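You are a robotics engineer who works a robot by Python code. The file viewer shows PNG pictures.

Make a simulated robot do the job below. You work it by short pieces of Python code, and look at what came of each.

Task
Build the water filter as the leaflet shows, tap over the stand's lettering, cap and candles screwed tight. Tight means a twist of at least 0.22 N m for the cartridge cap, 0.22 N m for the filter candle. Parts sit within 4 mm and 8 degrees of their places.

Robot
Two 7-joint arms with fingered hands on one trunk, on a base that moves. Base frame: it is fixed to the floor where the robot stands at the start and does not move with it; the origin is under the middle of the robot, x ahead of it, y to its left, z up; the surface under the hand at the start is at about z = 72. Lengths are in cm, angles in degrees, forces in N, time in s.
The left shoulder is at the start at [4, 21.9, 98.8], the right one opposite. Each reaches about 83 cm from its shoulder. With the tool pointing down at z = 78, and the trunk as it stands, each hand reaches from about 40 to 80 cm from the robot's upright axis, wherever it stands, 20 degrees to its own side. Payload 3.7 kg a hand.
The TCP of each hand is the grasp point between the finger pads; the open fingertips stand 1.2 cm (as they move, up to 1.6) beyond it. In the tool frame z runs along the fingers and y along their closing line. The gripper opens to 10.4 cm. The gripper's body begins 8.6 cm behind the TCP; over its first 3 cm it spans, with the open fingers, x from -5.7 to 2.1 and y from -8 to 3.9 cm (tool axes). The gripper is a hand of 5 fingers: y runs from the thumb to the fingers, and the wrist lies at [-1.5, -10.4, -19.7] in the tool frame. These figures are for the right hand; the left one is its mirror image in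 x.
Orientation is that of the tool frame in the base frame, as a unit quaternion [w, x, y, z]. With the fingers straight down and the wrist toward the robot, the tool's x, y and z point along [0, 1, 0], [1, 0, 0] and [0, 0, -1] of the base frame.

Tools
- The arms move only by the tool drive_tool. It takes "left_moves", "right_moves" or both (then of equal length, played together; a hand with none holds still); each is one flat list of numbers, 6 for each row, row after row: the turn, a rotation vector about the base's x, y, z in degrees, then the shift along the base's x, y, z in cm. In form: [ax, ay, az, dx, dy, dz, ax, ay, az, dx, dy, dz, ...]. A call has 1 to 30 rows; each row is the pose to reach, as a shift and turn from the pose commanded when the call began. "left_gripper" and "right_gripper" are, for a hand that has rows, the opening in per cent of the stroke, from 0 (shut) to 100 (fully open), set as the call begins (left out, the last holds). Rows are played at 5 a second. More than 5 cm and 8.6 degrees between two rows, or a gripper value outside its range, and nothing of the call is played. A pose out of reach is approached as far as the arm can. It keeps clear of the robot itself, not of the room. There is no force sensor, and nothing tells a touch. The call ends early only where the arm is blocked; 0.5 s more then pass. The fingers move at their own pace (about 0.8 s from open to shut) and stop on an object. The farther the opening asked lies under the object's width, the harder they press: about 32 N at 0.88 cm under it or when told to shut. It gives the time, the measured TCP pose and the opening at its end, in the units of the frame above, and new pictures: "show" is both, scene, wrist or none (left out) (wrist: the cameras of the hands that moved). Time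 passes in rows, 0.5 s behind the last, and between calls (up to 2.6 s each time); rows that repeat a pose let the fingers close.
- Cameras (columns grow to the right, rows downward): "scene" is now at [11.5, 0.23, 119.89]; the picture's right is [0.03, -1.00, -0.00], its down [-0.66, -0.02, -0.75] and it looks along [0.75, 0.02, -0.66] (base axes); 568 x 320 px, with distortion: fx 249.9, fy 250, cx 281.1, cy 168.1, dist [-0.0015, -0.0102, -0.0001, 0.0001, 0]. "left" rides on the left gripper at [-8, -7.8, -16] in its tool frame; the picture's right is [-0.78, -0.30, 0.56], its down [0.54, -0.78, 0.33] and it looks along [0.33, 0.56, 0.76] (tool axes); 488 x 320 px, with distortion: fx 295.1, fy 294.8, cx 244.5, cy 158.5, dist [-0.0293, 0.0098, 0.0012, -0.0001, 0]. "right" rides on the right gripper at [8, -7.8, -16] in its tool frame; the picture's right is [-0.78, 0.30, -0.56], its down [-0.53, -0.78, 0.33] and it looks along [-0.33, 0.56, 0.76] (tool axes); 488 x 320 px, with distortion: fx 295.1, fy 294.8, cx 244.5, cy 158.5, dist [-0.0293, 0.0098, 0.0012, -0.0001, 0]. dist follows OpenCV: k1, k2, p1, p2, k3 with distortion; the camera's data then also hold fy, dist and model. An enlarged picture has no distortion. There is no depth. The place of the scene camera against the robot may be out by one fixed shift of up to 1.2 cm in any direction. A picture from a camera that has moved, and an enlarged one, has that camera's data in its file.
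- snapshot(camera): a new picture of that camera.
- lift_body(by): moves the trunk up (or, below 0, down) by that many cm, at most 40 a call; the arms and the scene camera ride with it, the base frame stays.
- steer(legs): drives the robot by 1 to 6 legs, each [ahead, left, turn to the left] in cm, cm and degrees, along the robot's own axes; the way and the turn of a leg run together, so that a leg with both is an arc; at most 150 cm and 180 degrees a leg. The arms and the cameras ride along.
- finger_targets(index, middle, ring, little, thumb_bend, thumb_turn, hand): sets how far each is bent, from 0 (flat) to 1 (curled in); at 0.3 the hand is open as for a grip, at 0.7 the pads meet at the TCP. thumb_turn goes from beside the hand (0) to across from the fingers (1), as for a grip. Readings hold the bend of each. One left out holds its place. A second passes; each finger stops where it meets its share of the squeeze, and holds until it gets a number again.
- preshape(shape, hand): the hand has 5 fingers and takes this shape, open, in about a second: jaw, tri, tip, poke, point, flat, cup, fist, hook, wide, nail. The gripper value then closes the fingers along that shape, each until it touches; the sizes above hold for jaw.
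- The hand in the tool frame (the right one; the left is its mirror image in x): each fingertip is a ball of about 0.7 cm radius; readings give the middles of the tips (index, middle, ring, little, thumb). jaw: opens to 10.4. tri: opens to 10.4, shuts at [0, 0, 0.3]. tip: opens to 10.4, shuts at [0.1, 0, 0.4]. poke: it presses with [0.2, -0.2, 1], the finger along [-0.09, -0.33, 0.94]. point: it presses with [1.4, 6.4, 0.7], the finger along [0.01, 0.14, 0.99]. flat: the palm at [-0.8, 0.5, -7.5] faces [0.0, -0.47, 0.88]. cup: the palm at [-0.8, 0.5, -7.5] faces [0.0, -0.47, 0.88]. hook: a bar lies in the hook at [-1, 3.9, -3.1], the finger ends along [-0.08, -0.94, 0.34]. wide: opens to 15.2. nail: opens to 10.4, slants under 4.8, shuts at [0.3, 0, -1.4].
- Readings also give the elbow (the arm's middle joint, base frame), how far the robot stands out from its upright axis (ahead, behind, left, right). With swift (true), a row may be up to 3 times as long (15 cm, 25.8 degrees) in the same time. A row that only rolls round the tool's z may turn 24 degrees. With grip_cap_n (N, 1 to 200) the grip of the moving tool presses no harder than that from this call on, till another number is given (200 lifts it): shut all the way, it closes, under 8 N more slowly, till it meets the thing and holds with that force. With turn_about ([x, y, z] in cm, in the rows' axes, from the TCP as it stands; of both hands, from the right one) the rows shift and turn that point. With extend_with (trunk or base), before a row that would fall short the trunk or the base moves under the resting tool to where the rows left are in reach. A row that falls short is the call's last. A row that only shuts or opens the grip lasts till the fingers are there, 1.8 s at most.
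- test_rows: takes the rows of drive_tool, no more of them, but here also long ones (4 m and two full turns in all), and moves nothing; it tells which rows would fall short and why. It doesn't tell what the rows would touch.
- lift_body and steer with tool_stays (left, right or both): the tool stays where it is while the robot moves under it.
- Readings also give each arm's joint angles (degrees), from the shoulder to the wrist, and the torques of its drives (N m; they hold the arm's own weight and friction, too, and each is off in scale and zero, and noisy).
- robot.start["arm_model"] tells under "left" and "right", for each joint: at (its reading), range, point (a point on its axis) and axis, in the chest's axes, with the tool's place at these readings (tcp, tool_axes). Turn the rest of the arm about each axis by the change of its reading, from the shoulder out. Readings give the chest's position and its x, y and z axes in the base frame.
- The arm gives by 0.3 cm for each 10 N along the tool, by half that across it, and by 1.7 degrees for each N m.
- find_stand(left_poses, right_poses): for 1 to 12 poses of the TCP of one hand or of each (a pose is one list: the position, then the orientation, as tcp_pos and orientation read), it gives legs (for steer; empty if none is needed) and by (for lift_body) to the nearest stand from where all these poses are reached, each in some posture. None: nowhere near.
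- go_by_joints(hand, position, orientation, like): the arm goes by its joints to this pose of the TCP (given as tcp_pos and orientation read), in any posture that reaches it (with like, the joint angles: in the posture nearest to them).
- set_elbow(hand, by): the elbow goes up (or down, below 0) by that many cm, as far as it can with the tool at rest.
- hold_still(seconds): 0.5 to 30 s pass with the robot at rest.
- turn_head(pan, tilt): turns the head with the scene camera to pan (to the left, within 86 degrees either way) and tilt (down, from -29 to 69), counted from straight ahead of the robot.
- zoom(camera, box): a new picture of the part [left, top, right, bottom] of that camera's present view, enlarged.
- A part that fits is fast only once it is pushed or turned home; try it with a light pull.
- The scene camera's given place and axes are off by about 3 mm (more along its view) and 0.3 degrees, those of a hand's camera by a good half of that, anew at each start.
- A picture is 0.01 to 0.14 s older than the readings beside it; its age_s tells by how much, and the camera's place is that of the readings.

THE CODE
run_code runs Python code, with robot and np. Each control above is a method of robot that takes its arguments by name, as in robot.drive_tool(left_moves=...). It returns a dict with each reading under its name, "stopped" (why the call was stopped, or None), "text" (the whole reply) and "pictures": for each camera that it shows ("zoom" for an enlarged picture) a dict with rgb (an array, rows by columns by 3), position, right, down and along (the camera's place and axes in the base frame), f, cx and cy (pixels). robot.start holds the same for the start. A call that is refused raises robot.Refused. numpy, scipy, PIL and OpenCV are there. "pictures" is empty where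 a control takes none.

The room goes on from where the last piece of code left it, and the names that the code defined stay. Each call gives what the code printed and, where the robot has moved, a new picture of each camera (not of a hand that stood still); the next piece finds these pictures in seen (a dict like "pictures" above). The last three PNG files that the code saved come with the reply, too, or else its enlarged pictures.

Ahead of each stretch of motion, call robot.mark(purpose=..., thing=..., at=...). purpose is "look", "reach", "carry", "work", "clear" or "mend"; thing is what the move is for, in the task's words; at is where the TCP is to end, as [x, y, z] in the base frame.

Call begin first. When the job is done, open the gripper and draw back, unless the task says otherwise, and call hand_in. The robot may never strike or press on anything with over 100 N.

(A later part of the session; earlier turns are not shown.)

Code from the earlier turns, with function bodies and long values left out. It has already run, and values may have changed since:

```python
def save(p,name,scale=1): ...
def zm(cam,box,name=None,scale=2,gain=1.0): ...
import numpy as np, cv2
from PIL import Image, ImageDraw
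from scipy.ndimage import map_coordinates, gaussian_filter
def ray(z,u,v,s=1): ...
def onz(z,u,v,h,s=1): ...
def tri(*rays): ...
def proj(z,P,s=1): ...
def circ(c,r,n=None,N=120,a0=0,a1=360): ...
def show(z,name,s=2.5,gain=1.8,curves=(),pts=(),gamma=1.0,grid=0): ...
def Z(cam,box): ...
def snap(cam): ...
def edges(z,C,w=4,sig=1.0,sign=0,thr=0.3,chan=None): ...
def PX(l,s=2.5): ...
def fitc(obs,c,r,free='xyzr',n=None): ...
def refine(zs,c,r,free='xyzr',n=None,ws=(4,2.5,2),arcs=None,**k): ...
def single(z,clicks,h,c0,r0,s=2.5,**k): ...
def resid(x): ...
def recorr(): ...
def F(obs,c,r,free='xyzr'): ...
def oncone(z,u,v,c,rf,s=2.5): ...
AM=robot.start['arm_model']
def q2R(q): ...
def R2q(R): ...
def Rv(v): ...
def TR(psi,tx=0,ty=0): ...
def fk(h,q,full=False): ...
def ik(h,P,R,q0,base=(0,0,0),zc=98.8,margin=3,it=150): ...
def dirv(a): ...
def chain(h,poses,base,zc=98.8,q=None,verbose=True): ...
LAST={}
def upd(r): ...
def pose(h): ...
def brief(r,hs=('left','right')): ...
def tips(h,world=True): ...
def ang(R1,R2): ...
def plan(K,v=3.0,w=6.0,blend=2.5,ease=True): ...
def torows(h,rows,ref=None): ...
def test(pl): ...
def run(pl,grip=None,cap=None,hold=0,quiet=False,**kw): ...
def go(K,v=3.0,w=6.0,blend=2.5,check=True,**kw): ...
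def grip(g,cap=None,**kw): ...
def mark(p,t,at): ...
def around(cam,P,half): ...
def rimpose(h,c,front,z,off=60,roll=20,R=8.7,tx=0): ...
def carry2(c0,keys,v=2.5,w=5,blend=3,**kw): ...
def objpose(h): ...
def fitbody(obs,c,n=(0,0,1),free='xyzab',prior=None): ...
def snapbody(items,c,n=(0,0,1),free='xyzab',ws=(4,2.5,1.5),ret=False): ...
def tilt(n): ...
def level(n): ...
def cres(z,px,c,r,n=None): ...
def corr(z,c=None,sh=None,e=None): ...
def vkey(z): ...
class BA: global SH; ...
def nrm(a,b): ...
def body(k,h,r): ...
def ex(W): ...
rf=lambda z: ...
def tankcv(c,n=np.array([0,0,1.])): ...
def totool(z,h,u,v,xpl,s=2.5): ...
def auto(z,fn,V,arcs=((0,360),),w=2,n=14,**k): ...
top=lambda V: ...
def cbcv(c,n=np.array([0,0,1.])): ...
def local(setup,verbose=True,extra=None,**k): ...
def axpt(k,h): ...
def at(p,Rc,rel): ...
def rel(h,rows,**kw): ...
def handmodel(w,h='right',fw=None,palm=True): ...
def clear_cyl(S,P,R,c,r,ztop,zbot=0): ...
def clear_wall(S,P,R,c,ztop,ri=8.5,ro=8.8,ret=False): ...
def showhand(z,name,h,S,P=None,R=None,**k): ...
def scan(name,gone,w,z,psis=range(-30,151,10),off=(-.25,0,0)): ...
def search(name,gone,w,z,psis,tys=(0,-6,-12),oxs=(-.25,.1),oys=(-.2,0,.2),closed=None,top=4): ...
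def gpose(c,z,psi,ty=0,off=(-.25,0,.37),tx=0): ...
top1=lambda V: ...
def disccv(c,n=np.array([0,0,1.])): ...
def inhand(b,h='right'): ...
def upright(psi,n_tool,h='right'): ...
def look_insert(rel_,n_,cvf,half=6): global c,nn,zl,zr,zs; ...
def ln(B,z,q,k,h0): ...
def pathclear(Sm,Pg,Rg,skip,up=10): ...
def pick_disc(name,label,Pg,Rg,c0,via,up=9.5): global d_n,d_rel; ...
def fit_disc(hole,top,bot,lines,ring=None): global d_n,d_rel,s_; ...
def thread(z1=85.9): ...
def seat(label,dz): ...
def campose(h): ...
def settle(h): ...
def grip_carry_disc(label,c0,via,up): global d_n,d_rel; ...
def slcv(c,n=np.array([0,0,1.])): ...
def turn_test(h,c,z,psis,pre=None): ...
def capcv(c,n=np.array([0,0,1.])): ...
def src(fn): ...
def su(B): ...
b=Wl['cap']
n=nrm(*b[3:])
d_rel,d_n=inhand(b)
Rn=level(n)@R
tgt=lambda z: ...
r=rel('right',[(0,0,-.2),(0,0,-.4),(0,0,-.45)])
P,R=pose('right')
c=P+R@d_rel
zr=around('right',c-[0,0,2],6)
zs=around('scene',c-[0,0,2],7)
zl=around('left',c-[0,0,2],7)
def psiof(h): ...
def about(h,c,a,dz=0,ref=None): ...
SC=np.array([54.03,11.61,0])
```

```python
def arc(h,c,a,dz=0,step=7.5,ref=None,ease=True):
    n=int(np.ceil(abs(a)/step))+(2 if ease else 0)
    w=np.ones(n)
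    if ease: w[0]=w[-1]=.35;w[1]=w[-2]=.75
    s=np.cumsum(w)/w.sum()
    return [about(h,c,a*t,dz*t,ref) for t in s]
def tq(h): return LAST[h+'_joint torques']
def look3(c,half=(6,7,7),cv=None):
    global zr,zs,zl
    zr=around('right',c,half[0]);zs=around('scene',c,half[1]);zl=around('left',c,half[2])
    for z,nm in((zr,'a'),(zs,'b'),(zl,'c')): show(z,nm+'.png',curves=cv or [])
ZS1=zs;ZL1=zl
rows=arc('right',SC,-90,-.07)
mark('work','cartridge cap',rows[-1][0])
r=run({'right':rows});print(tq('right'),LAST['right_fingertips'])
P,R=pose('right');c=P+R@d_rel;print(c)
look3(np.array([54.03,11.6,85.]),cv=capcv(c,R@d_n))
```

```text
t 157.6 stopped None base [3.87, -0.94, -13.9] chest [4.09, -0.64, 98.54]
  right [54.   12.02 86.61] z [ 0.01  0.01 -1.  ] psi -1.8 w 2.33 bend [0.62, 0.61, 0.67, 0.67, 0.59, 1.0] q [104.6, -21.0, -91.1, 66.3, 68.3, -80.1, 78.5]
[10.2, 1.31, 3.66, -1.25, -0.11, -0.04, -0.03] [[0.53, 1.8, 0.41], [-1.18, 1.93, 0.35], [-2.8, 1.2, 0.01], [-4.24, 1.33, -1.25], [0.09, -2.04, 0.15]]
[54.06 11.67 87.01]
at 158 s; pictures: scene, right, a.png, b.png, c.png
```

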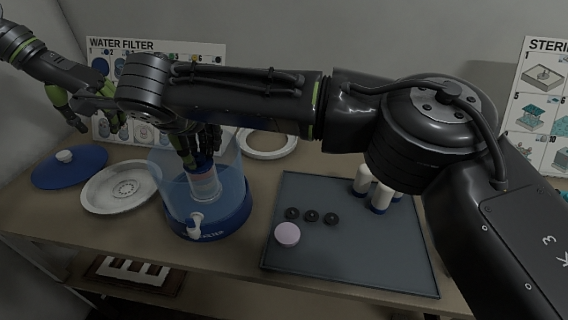

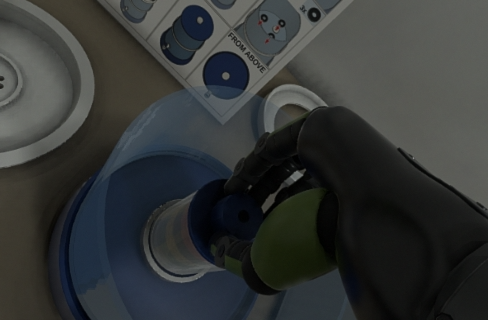

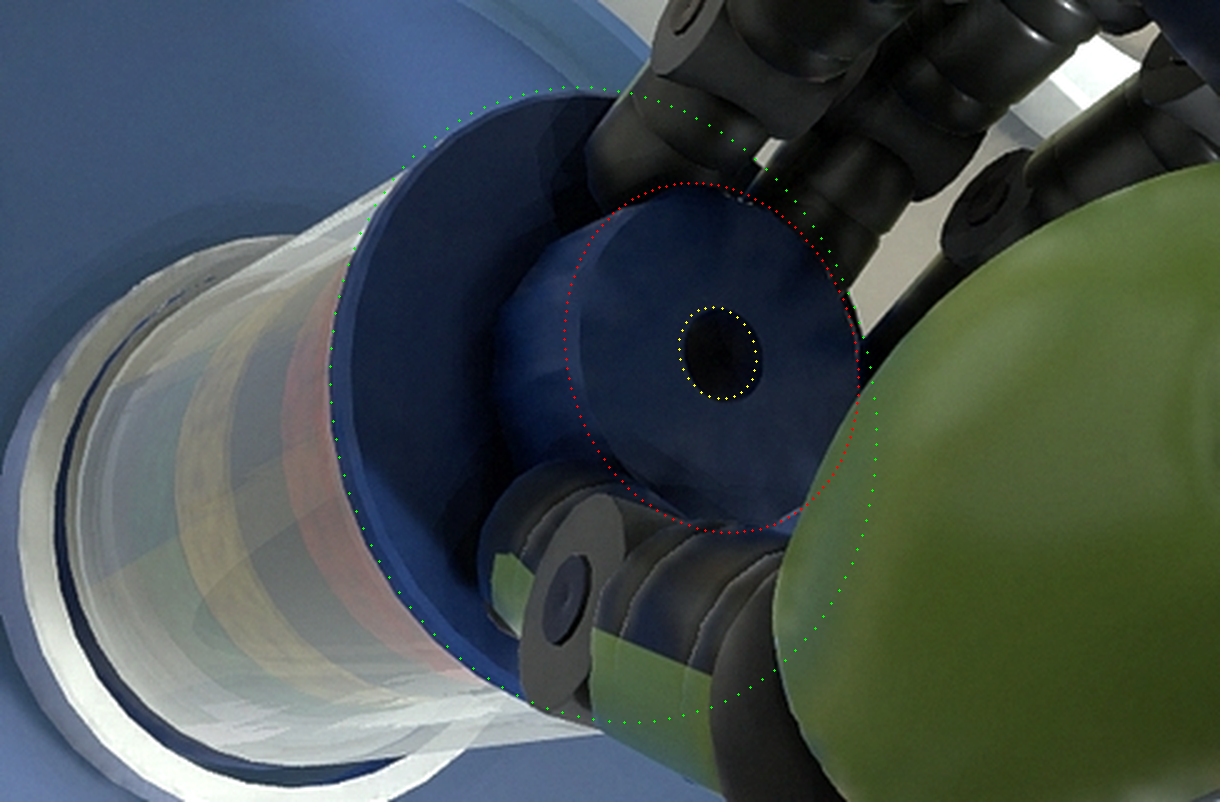

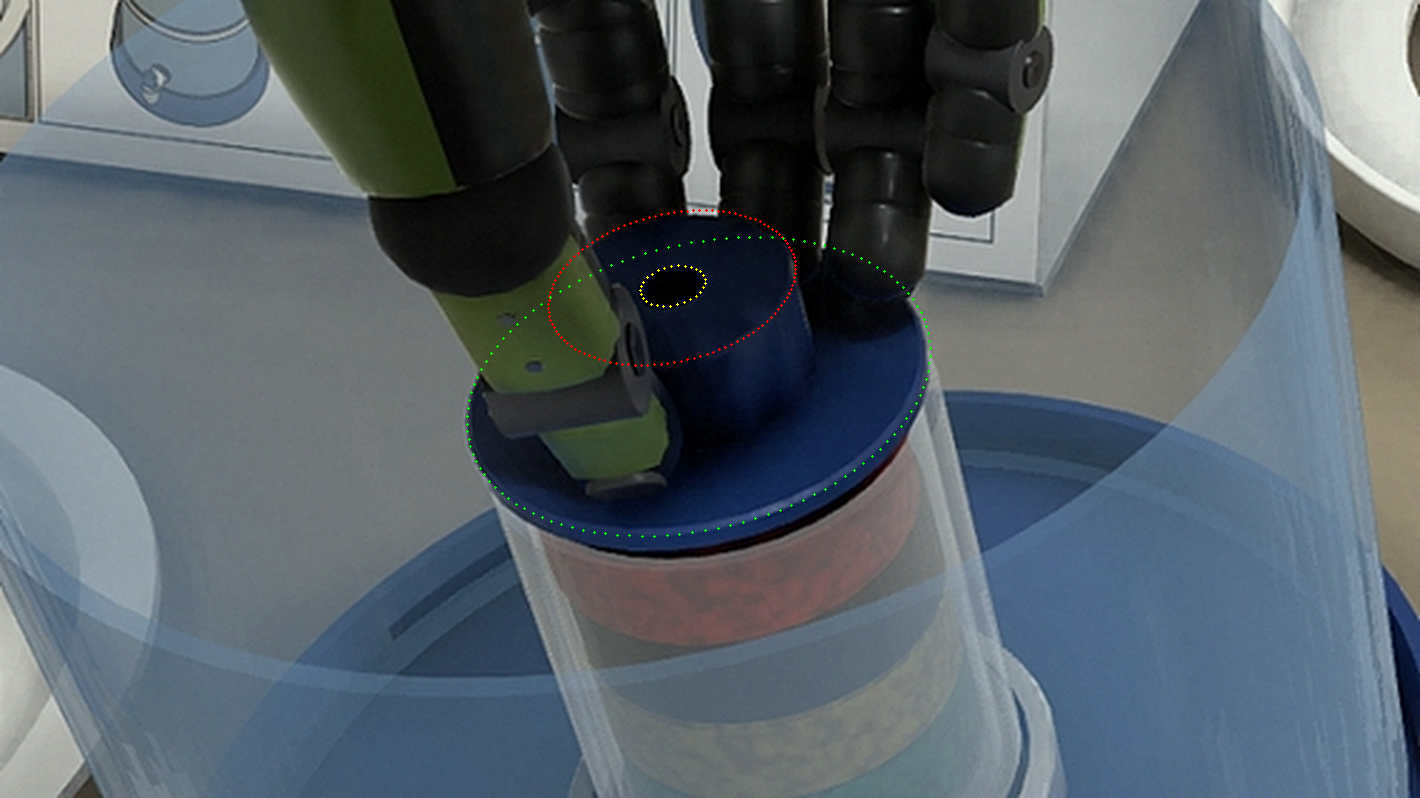

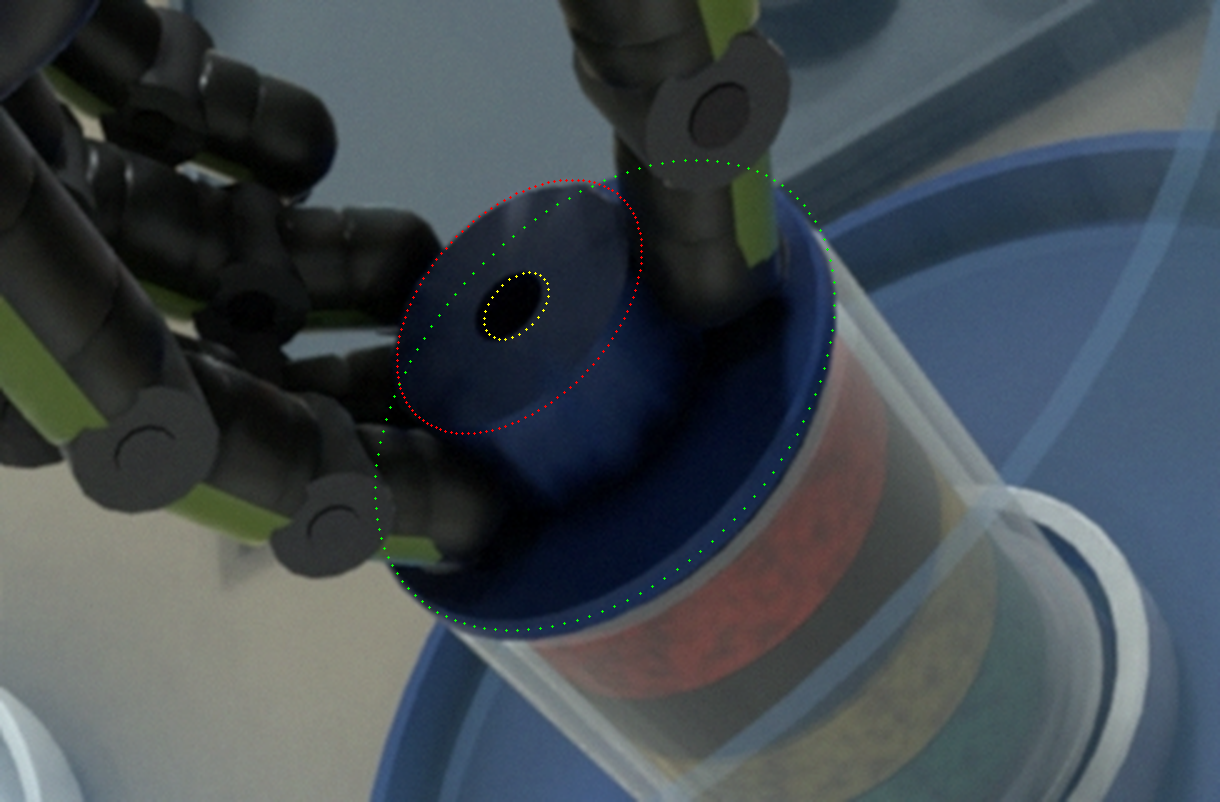

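```python
def unwrap(z,c,r,a0,a1,z0,z1,ppc=110):
    A=np.radians(np.linspace(a0,a1,int(abs(a1-a0)/57.3*r*ppc)));Hh=np.linspace(z1,z0,int((z1-z0)*ppc))
    aa,hh=np.meshgrid(A,Hh);X=np.stack([c[0]+r*np.cos(aa),c[1]+r*np.sin(aa),hh],-1).reshape(-1,3)
    q=proj(z,X).astype(np.float32).reshape(*aa.shape,2)
    return cv2.remap(z['rgb'],q[...,0],q[...,1],cv2.INTER_CUBIC)
def stackimg(ims,name,gain=2.0):
    Image.fromarray(np.clip(np.concatenate(ims,1)*gain,0,255).astype(np.uint8)).save(name)
stackimg([unwrap(z,SC,2.9,140,250,79,86) for z in(ZS1,zs)],'a.png')
stackimg([unwrap(z,SC,2.9,50,160,79,86) for z in(ZL1,zl)],'b.png')
```

```text
at 158 s; pictures: a.png, b.png
```

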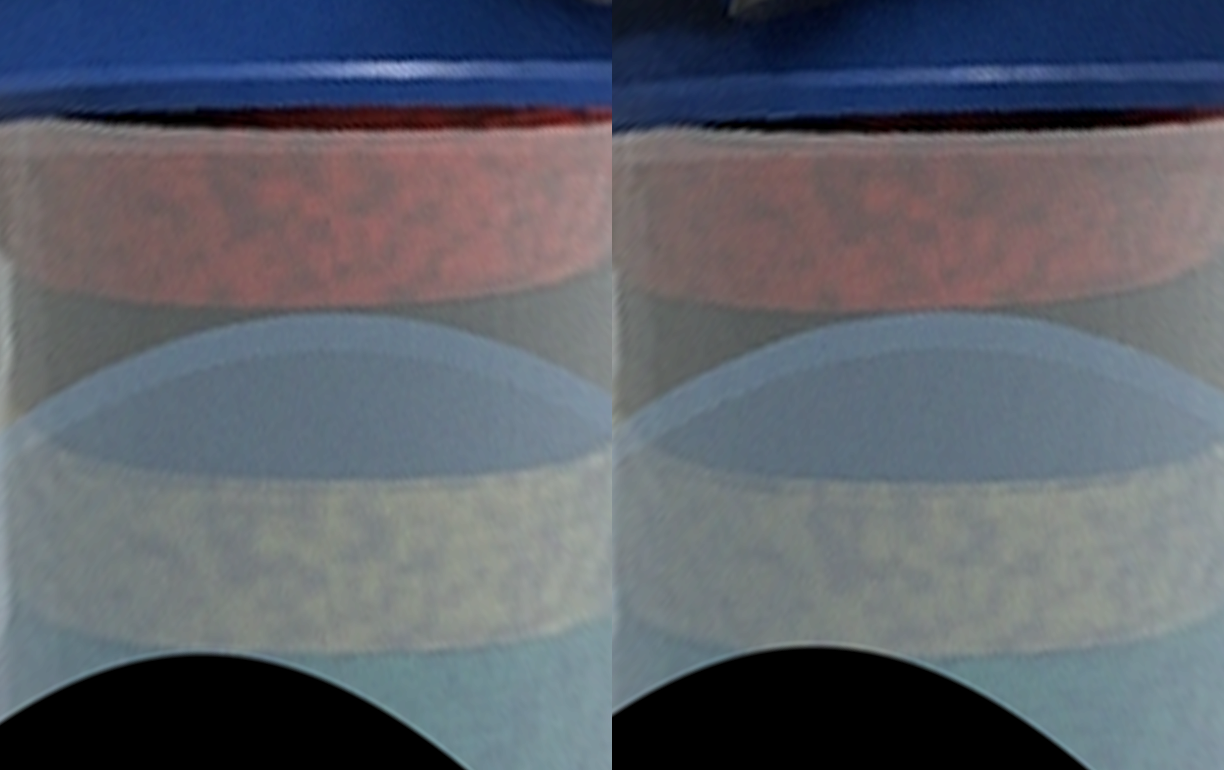

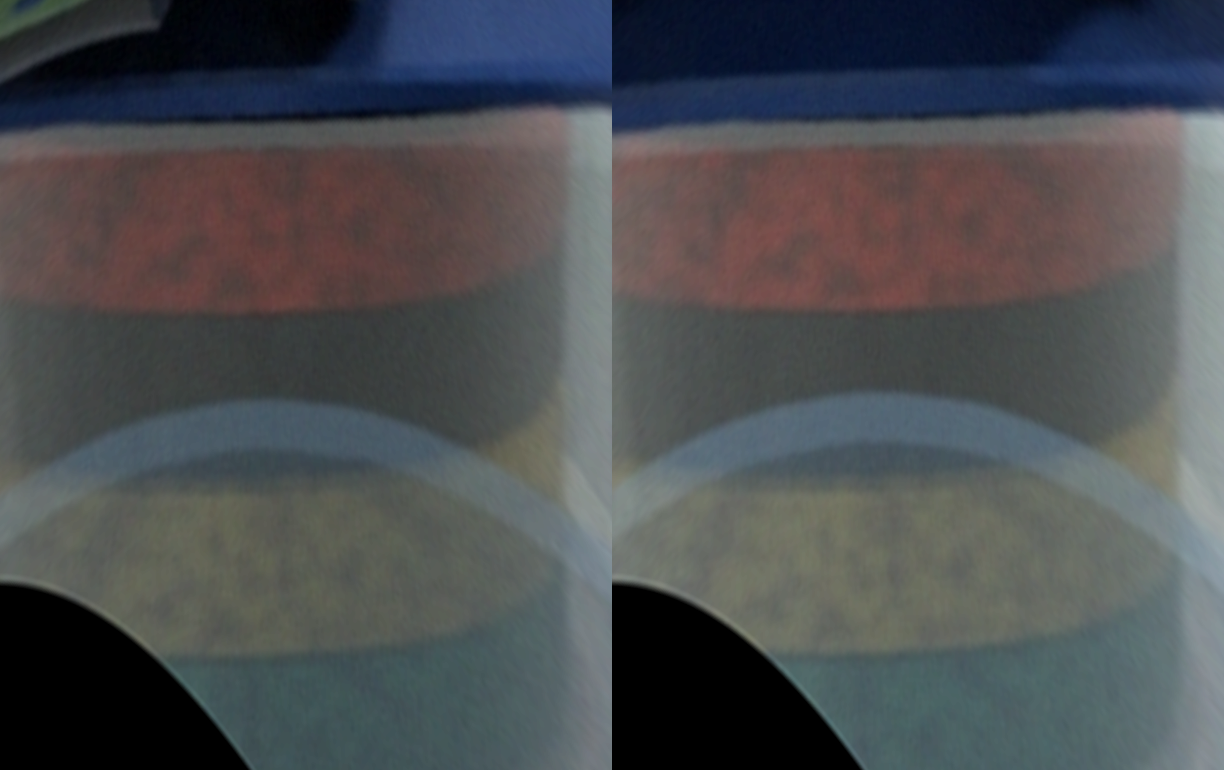

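```python
def swing_back(h,c,a,up,down,g,step=8.3):
    P,R=pose(h);rows=[(P+[0,0,up*.7],R)]
    A=arc(h,c,a,0,step);n=len(A)
    for i,(p,q) in enumerate(A): rows.append((p+[0,0,up-down*np.clip((i-(n-4))/3,0,1)],q))
    return run({h:rows},grip={h:g},quiet=True)
def stroke(h,c,a,press,dz,g,cap,step=7.5,shift=(0,0,0)):
    P,R=pose(h);sh=np.array(shift,float);rows=[(P+sh,R)]*2
    A=arc(h,c,a,dz,step,ref=(P+sh,R))
    for i,(p,q) in enumerate(A): rows.append((p-[0,0,press*min(1,(i+1)/3)],q))
    return run({h:rows},grip={h:g},cap=cap)
mark('reach','cartridge cap',about('right',SC,95)[0])
r=swing_back('right',SC,95,.75,.25,38);brief(r,['right']);print(tq('right'))
P,R=pose('right');c=P+R@d_rel;print('knob centre as the hand stands',c)
```

```text
t 161.1 stopped None base [3.87, -0.94, -13.9] chest [4.17, -0.72, 98.85]
  right [53.73 11.68 86.62] z [-0.01  0.01 -1.  ] psi 92.9 w 3.86 bend [0.54, 0.54, 0.55, 0.55, 0.55, 1.0] q [95.3, -19.1, -80.2, 39.5, 115.7, -73.9, -49.8]
[15.74, 0.23, 5.07, 0.15, 0.6, 0.5, -0.04]
knob centre as the hand stands [54.07 11.77 87.02]
at 161 s; pictures: scene, right
```

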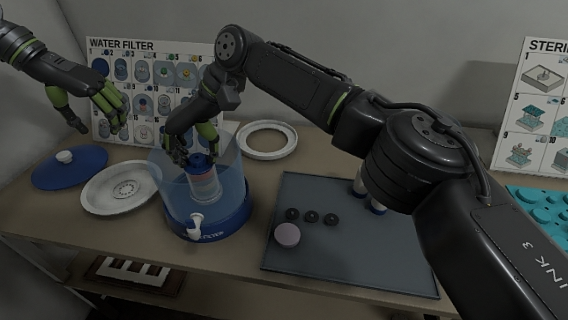

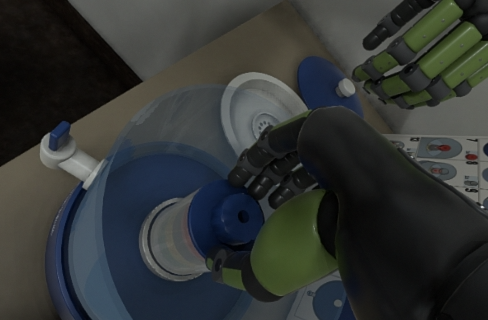

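```python
def gapimgs():
    return around('scene',np.array([54.03,11.6,84.]),7),around('left',np.array([54.03,11.6,84.]),7)
HIST=[(ZS1,ZL1),(zs,zl)]
def cmp(name='a.png',last=3):
    A=np.concatenate([unwrap(h[0],SC,2.9,155,235,80,85.8) for h in HIST[-last:]],1)
    Bm=np.concatenate([unwrap(h[1],SC,2.9,65,145,80,85.8) for h in HIST[-last:]],1)
    Image.fromarray(np.clip(np.concatenate([A,Bm],0)*2.0,0,255).astype(np.uint8)).save(name)
mark('work','cartridge cap',about('right',SC,-95)[0])
r=stroke('right',SC,-95,.45,-.04,14,16,shift=(-.03,-.1,0));print(tq('right'),LAST['right_fingertips'])
HIST.append(gapimgs());cmp()
```

```text
t 164.9 stopped None base [3.87, -0.93, -13.9] chest [3.94, -0.68, 98.76]
  right [53.9  11.93 86.55] z [ 0.02  0.01 -1.  ] psi -1.8 w 2.56 bend [0.61, 0.59, 0.65, 0.64, 0.6, 1.0] q [105.8, -20.7, -92.8, 67.2, 69.8, -78.8, 79.8]
[10.22, 2.68, 2.6, -1.66, -0.08, -0.76, -0.17] [[0.64, 1.89, 0.46], [-1.09, 2.07, 0.35], [-2.8, 1.5, -0.02], [-4.27, 1.73, -1.27], [-0.01, -1.79, 0.16]]
at 165 s; pictures: scene, right, a.png
```

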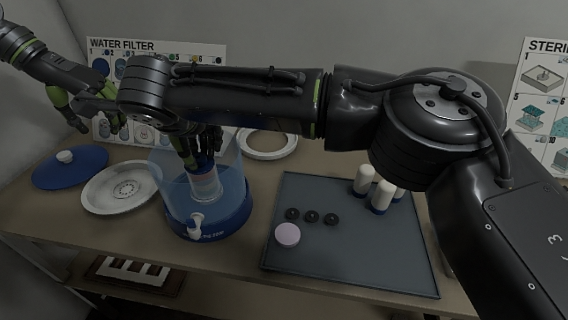

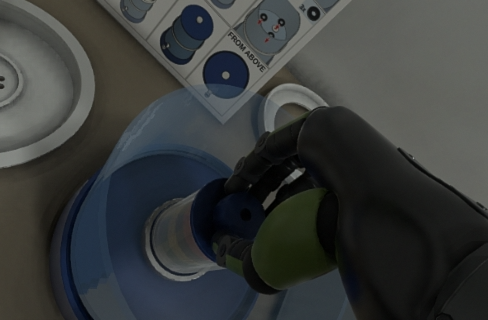

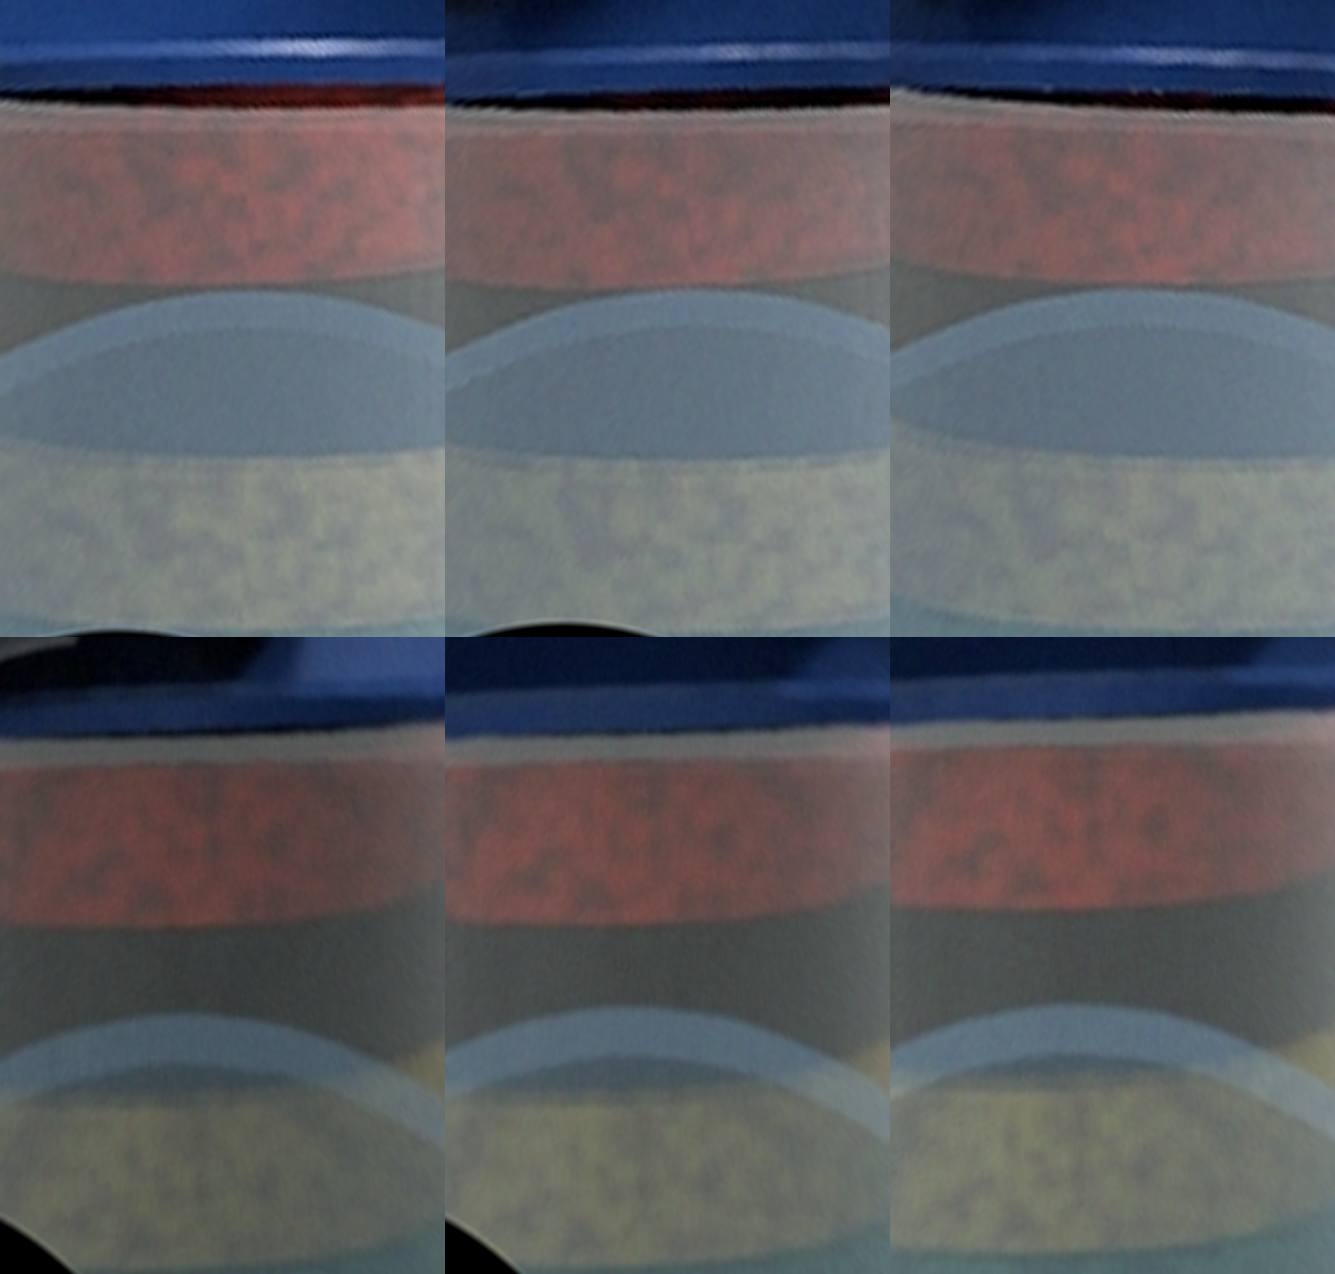

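```python
def prof(z,a0,a1):
    U=unwrap(z,SC,2.9,a0,a1,83.8,85.8,ppc=300).astype(float);return U.mean(1)
def strip(name='b.png',last=6):
    cols=[]
    for k,(a0,a1) in((0,(185,205)),(1,(95,115))):
        cols.append(np.concatenate([np.repeat(prof(h[k],a0,a1)[:,None],110,1) for h in HIST[-last:]],1))
    Image.fromarray(np.clip(np.concatenate(cols,1)*2.2,0,255).astype(np.uint8)).save(name)
def gaps(h):
    out=[]
    for k,(a0,a1) in((0,(188,202)),(1,(98,112))):
        p=prof(h[k],a0,a1);g=gaussian_filter(p,(3,0));zz=np.linspace(85.8,83.8,len(p))
        db=np.gradient(g[:,2]);m=(zz<85.15)&(zz>84.6);i=np.where(m)[0][np.argmin(db[m])]
        dg=np.gradient(g[:,1]);m2=(zz<zz[i]-.02)&(zz>84.5);j=np.where(m2)[0][np.argmax(dg[m2])]
        m3=(zz<zz[j]-.08)&(zz>84.3);l=np.where(m3)[0][np.argmin(dg[m3])]
        m4=(zz>zz[i]+.1)&(zz<zz[i]+.35);t=np.where(m4)[0][np.argmin(dg[m4])]
        out.append(np.round([zz[t],zz[i],zz[j],zz[l],zz[t]-zz[l],zz[t]-zz[j]],3))
    return out
np.set_printoptions(precision=3,suppress=True)
for h in HIST: print(*gaps(h))
np.set_printoptions(precision=2,suppress=True)
strip()
look3(np.array([54.03,11.6,84.]),half=(7,9,9),cv=capcv(np.array([54.03,11.61,86.95]))+[circ([54.0,11.63,78.07],3.3)])
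```

```text
[85.296 85.029 84.815 84.735  0.561  0.481] [85.276 84.975 84.902 84.665  0.611  0.374]
[85.246 84.975 84.795 84.715  0.531  0.451] [85.229 84.985 84.912 84.695  0.534  0.317]
[85.242 84.969 84.822 84.738  0.504  0.421] [85.132 84.832 84.578 84.481  0.651  0.554]
at 165 s; pictures: a.png, b.png, c.png
```

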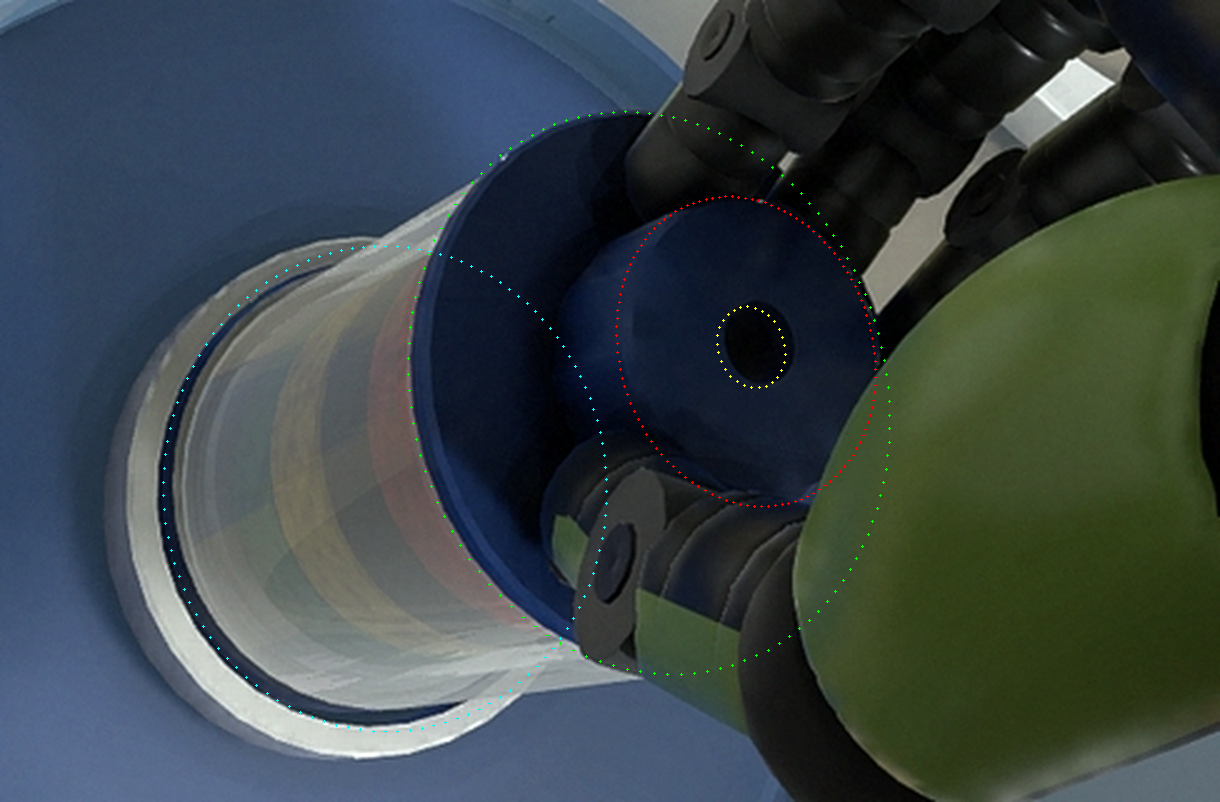

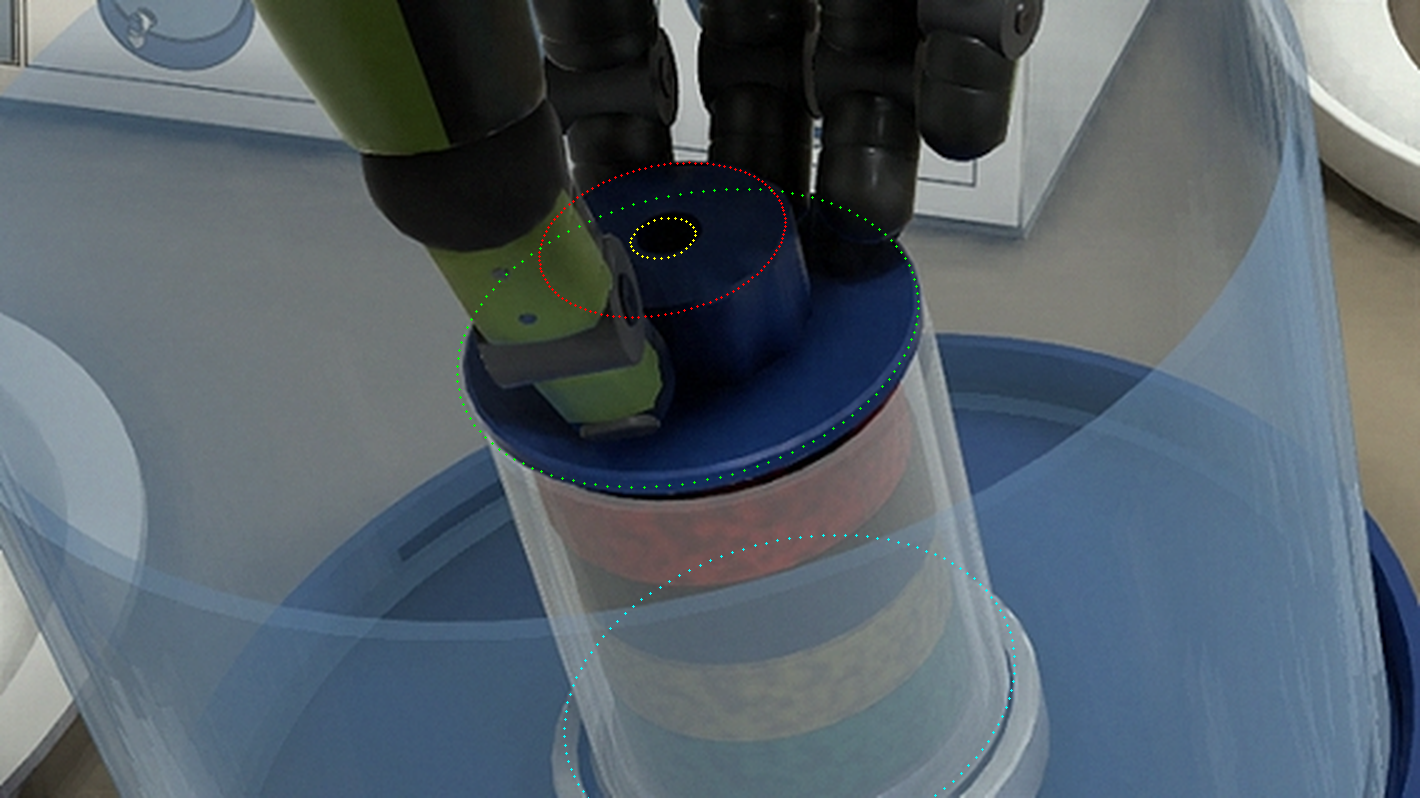

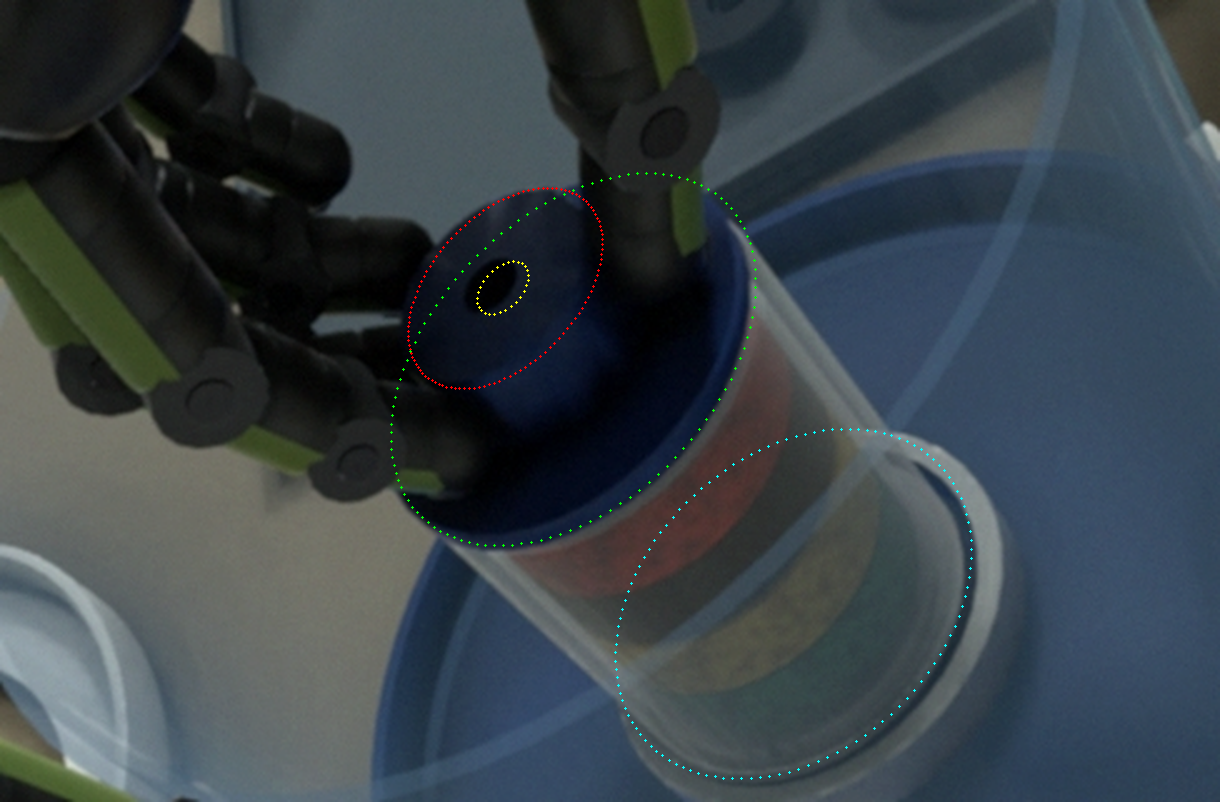

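```python
def Jw(h,q,pt=None):
    hd=LAST['robot x, y, heading'][2];Rb=Rv([0,0,hd]);p,r,pts,ax=fk(h,q,True)
    if pt is not None: p=p+r@np.array(pt)
    return np.vstack([Rb@np.cross(ax,p-pts).T/100,Rb@ax.T])
def wrench(h,q,dt,pt=None,sig=(.5,.5,.3,.3,.08,.08,.05),prior=(30,30,30,.3,.3,1)):
    J=Jw(h,q,pt);A=np.vstack([J.T/np.array(sig)[:,None],np.diag(1/np.array(prior))]);bb=np.r_[np.array(dt)/np.array(sig),np.zeros(6)]
    w=np.linalg.lstsq(A,bb,rcond=None)[0];return w,np.sqrt(np.diag(np.linalg.inv(A.T@A)))
T1=np.array([10.2,1.31,3.66,-1.25,-.11,-.04,-.03]);T2=np.array(tq('right'))
print(wrench('right',LAST['right_joint angles'],T2-T1,pt=(-.3,.1,.37)))
print(wrench('right',[97.9,-16.5,-86.7,45,119.7,-67.4,-43.2],np.array([12.88,.22,2.89,-.57,-.09,.21,-.17])-np.array([15.69,1.29,5.28,-.14,.44,.65,0]),pt=(-.3,.1,.37)))
print(Jw('right',LAST['right_joint angles'],(-.3,.1,.37)).T)
print(campose('right'))
```

```text
(array([-0.15, -3.35, -0.66,  0.03,  0.09,  0.04]), array([0.99, 1.12, 0.85, 0.22, 0.2 , 0.13]))
(array([ 1.77,  0.66, -7.15, -0.04,  0.25,  0.26]), array([1.22, 0.93, 0.84, 0.21, 0.24, 0.15]))
[[ 0.12 -0.03  0.42 -0.24 -0.97  0.  ]
 [ 0.34 -0.46  0.13  0.27 -0.07 -0.96]
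 [-0.1   0.25  0.27  0.96  0.13  0.26]
 [-0.3   0.15 -0.1  -0.27  0.11  0.96]
 [-0.19  0.05 -0.1   0.29  0.96 -0.03]
 [ 0.03  0.22  0.03  0.77 -0.21  0.6 ]
 [ 0.01  0.04  0.01  0.62 -0.01 -0.79]]
(array([53.96, 12.05, 86.56]), array([[ 0.03,  1.  ,  0.02],
       [ 1.  , -0.03,  0.01],
       [ 0.01,  0.02, -1.  ]]))
at 165 s; pictures: none, as the robot has not moved
```

```python
def cycle(shift=(0,0,0),cap=16,press=.45,g=14,a=95,prev_press=.45):
    mark('reach','cartridge cap',about('right',SC,a)[0])
    r=swing_back('right',SC,a,prev_press+.28,.28,38);print('open at',pose('right')[0],psiof('right'),tq('right'))
    mark('work','cartridge cap',about('right',SC,-a)[0])
    r=stroke('right',SC,-a,press,-.033,g,cap,shift=shift);print(tq('right'),LAST['right_fingertips'])
    print('wrench',wrench('right',LAST['right_joint angles'],np.array(tq('right'))-T1,pt=(-.3,.1,.37))[0])
    HIST.append(gapimgs());cmp();print('gaps',[float(gaps(h)[0][4]) for h in HIST])
cycle(shift=(0,.07,0))
```

```text
open at [53.59 11.33 86.58] 92.62972313008946 [16.1, 0.44, 5.22, 0.15, 0.59, 0.48, -0.01]
t 172.4 stopped None base [3.87, -0.94, -13.9] chest [4.03, -0.71, 98.81]
  right [54.01 12.2  86.59] z [ 0.01  0.01 -1.  ] psi -1.9 w 2.21 bend [0.61, 0.59, 0.66, 0.66, 0.62, 1.0] q [105.9, -21.1, -93.0, 66.3, 70.4, -78.5, 79.3]
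[10.83, 2.27, 3.36, -1.12, -0.19, 0.04, 0.03] [[0.64, 1.91, 0.39], [-1.18, 2.11, 0.44], [-2.77, 1.29, -0.01], [-4.11, 1.42, -1.09], [-0.14, -1.87, 0.26]]
wrench [ 0.16 -0.92 -0.06  0.24 -0.09  0.08]
gaps [0.561, 0.531, 0.504, 0.477]
at 172 s; pictures: scene, right, a.png
```

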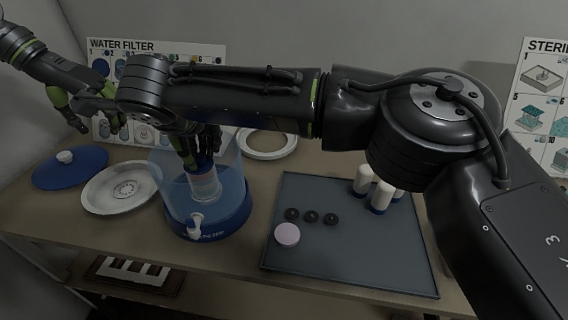

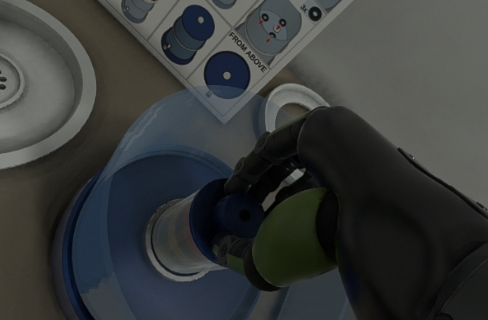

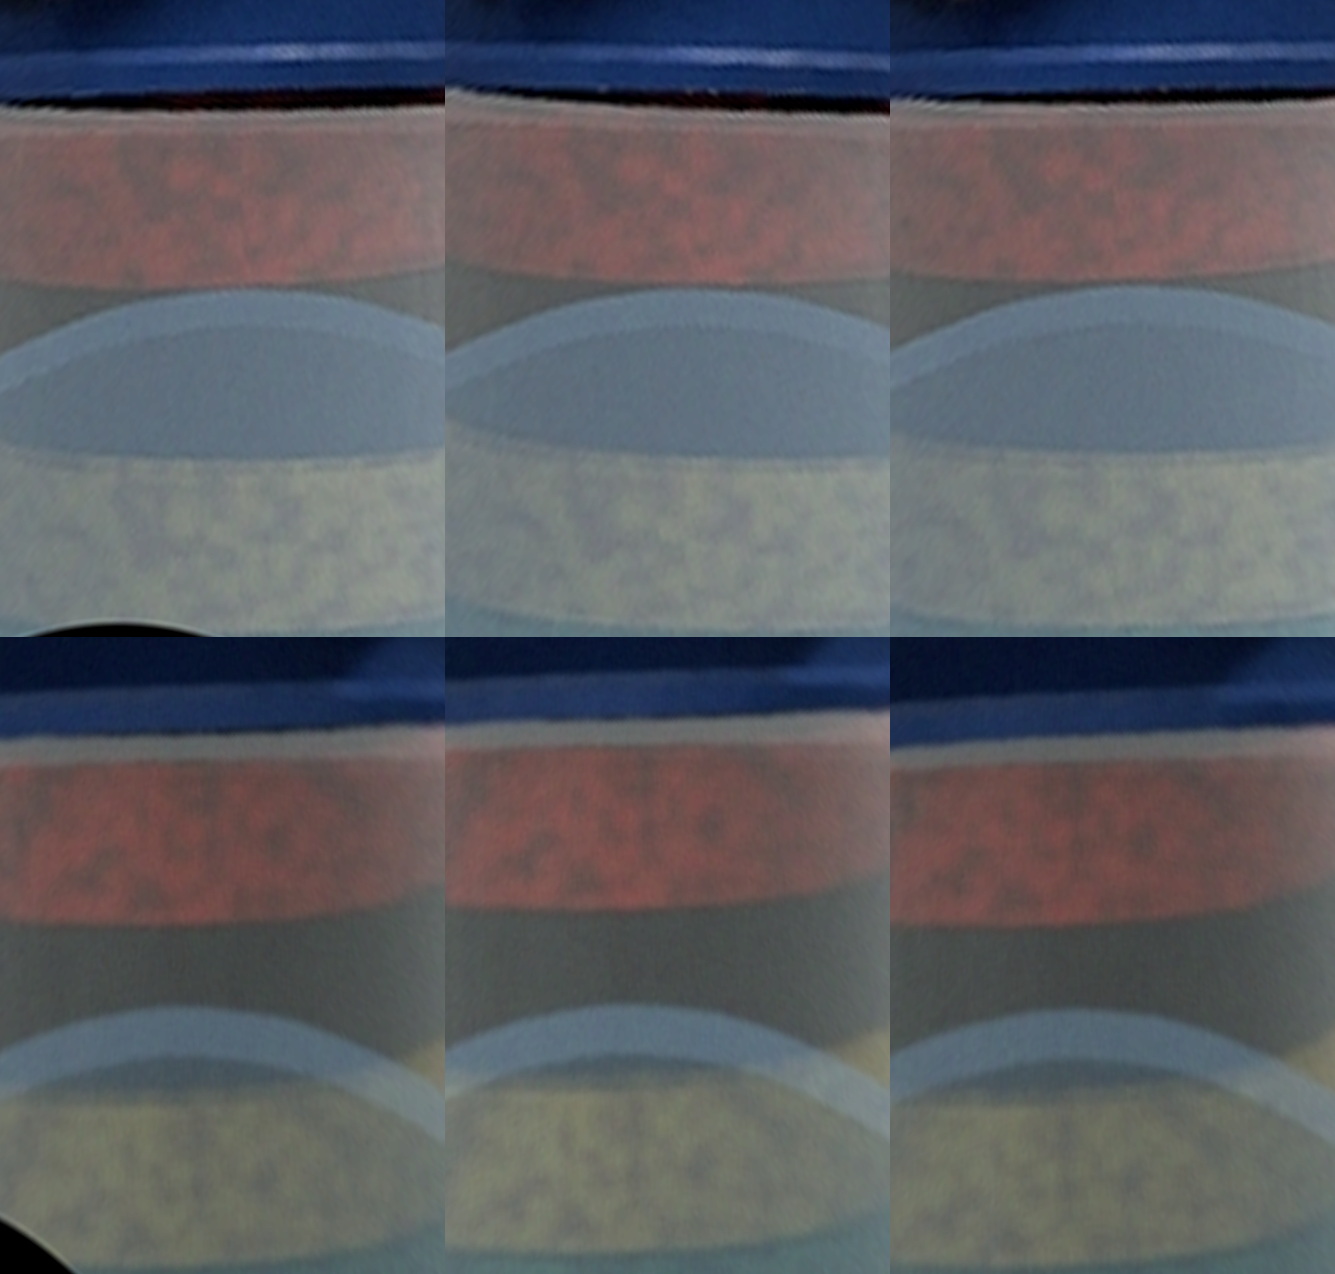

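```python
def rawrun(h,rows,ref,**kw):
    r=upd(robot.drive_tool(**{h+'_moves':torows(h,rows,ref)},**kw))
    if r['stopped'] or 'short' in r['text']: print('!!',r['text'][:500])
    return r
def back_i(h,c,refA,a,up,down,g,shift=(0,0,0),step=8.3):
    """refA: ideal pose at the start of a stroke; the hand is now at its end"""
    refB=about(h,c,-a,0,refA);rows=[(refB[0]+[0,0,up*.7],refB[1])]
    A=arc(h,c,a,0,step,ref=refB);n=len(A)
    for i,(p,q) in enumerate(A): rows.append((p+[0,0,up-down*np.clip((i-(n-4))/3,0,1)]+np.array(shift)*(i+1)/n,q))
    return rawrun(h,rows,refB,**{h+'_gripper':g})
def stroke_i(h,c,refA,a,press,dz,g,cap,step=7.5):
    rows=[refA]*2
    for i,(p,q) in enumerate(arc(h,c,-a,dz,step,ref=refA)): rows.append((p-[0,0,press*min(1,(i+1)/3)],q))
    return rawrun(h,rows,refA,**{h+'_gripper':g},grip_cap_n=cap)
refA=(np.array([53.68,11.53,86.55]),TR(93))
def cycle(shift=(0,0,0),cap=16,press=.45,g=14,a=95,prev_press=.45):
    mark('reach','cartridge cap',refA[0])
    back_i('right',SC,refA,95,prev_press+.28,.28,38,shift);print('open at',pose('right')[0],'%.1f'%psiof('right'),tq('right'))
    mark('work','cartridge cap',about('right',SC,-a,0,refA)[0])
    r=stroke_i('right',SC,refA,a,press,-.03,g,cap);print('end',pose('right')[0],'%.1f'%psiof('right'),tq('right'),LAST['right_gripper_width'],LAST['right_fingertips'])
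    print('wrench',wrench('right',LAST['right_joint angles'],np.array(tq('right'))-T1,pt=(-.3,.1,.37))[0])
    HIST.append(gapimgs());cmp();print('gaps',[float(gaps(h)[0][4]) for h in HIST])
cycle()
```

```text
open at [53.64 11.51 86.64] 93.1 [16.11, 0.93, 4.87, 0.2, 0.52, 0.57, 0.04]
end [53.84 12.12 86.42] -2.1 [11.65, 2.13, 3.41, -1.65, -0.24, -0.32, -0.12] 2.38 [[0.61, 1.82, 0.3], [-1.17, 1.99, 0.42], [-2.73, 1.45, 0.03], [-4.21, 1.68, -1.17], [-0.13, -1.88, 0.24]]
wrench [-0.11 -1.68  1.65  0.    0.08  0.05]
gaps [0.561, 0.531, 0.504, 0.477, 0.444]
at 180 s; pictures: scene, a.png
```

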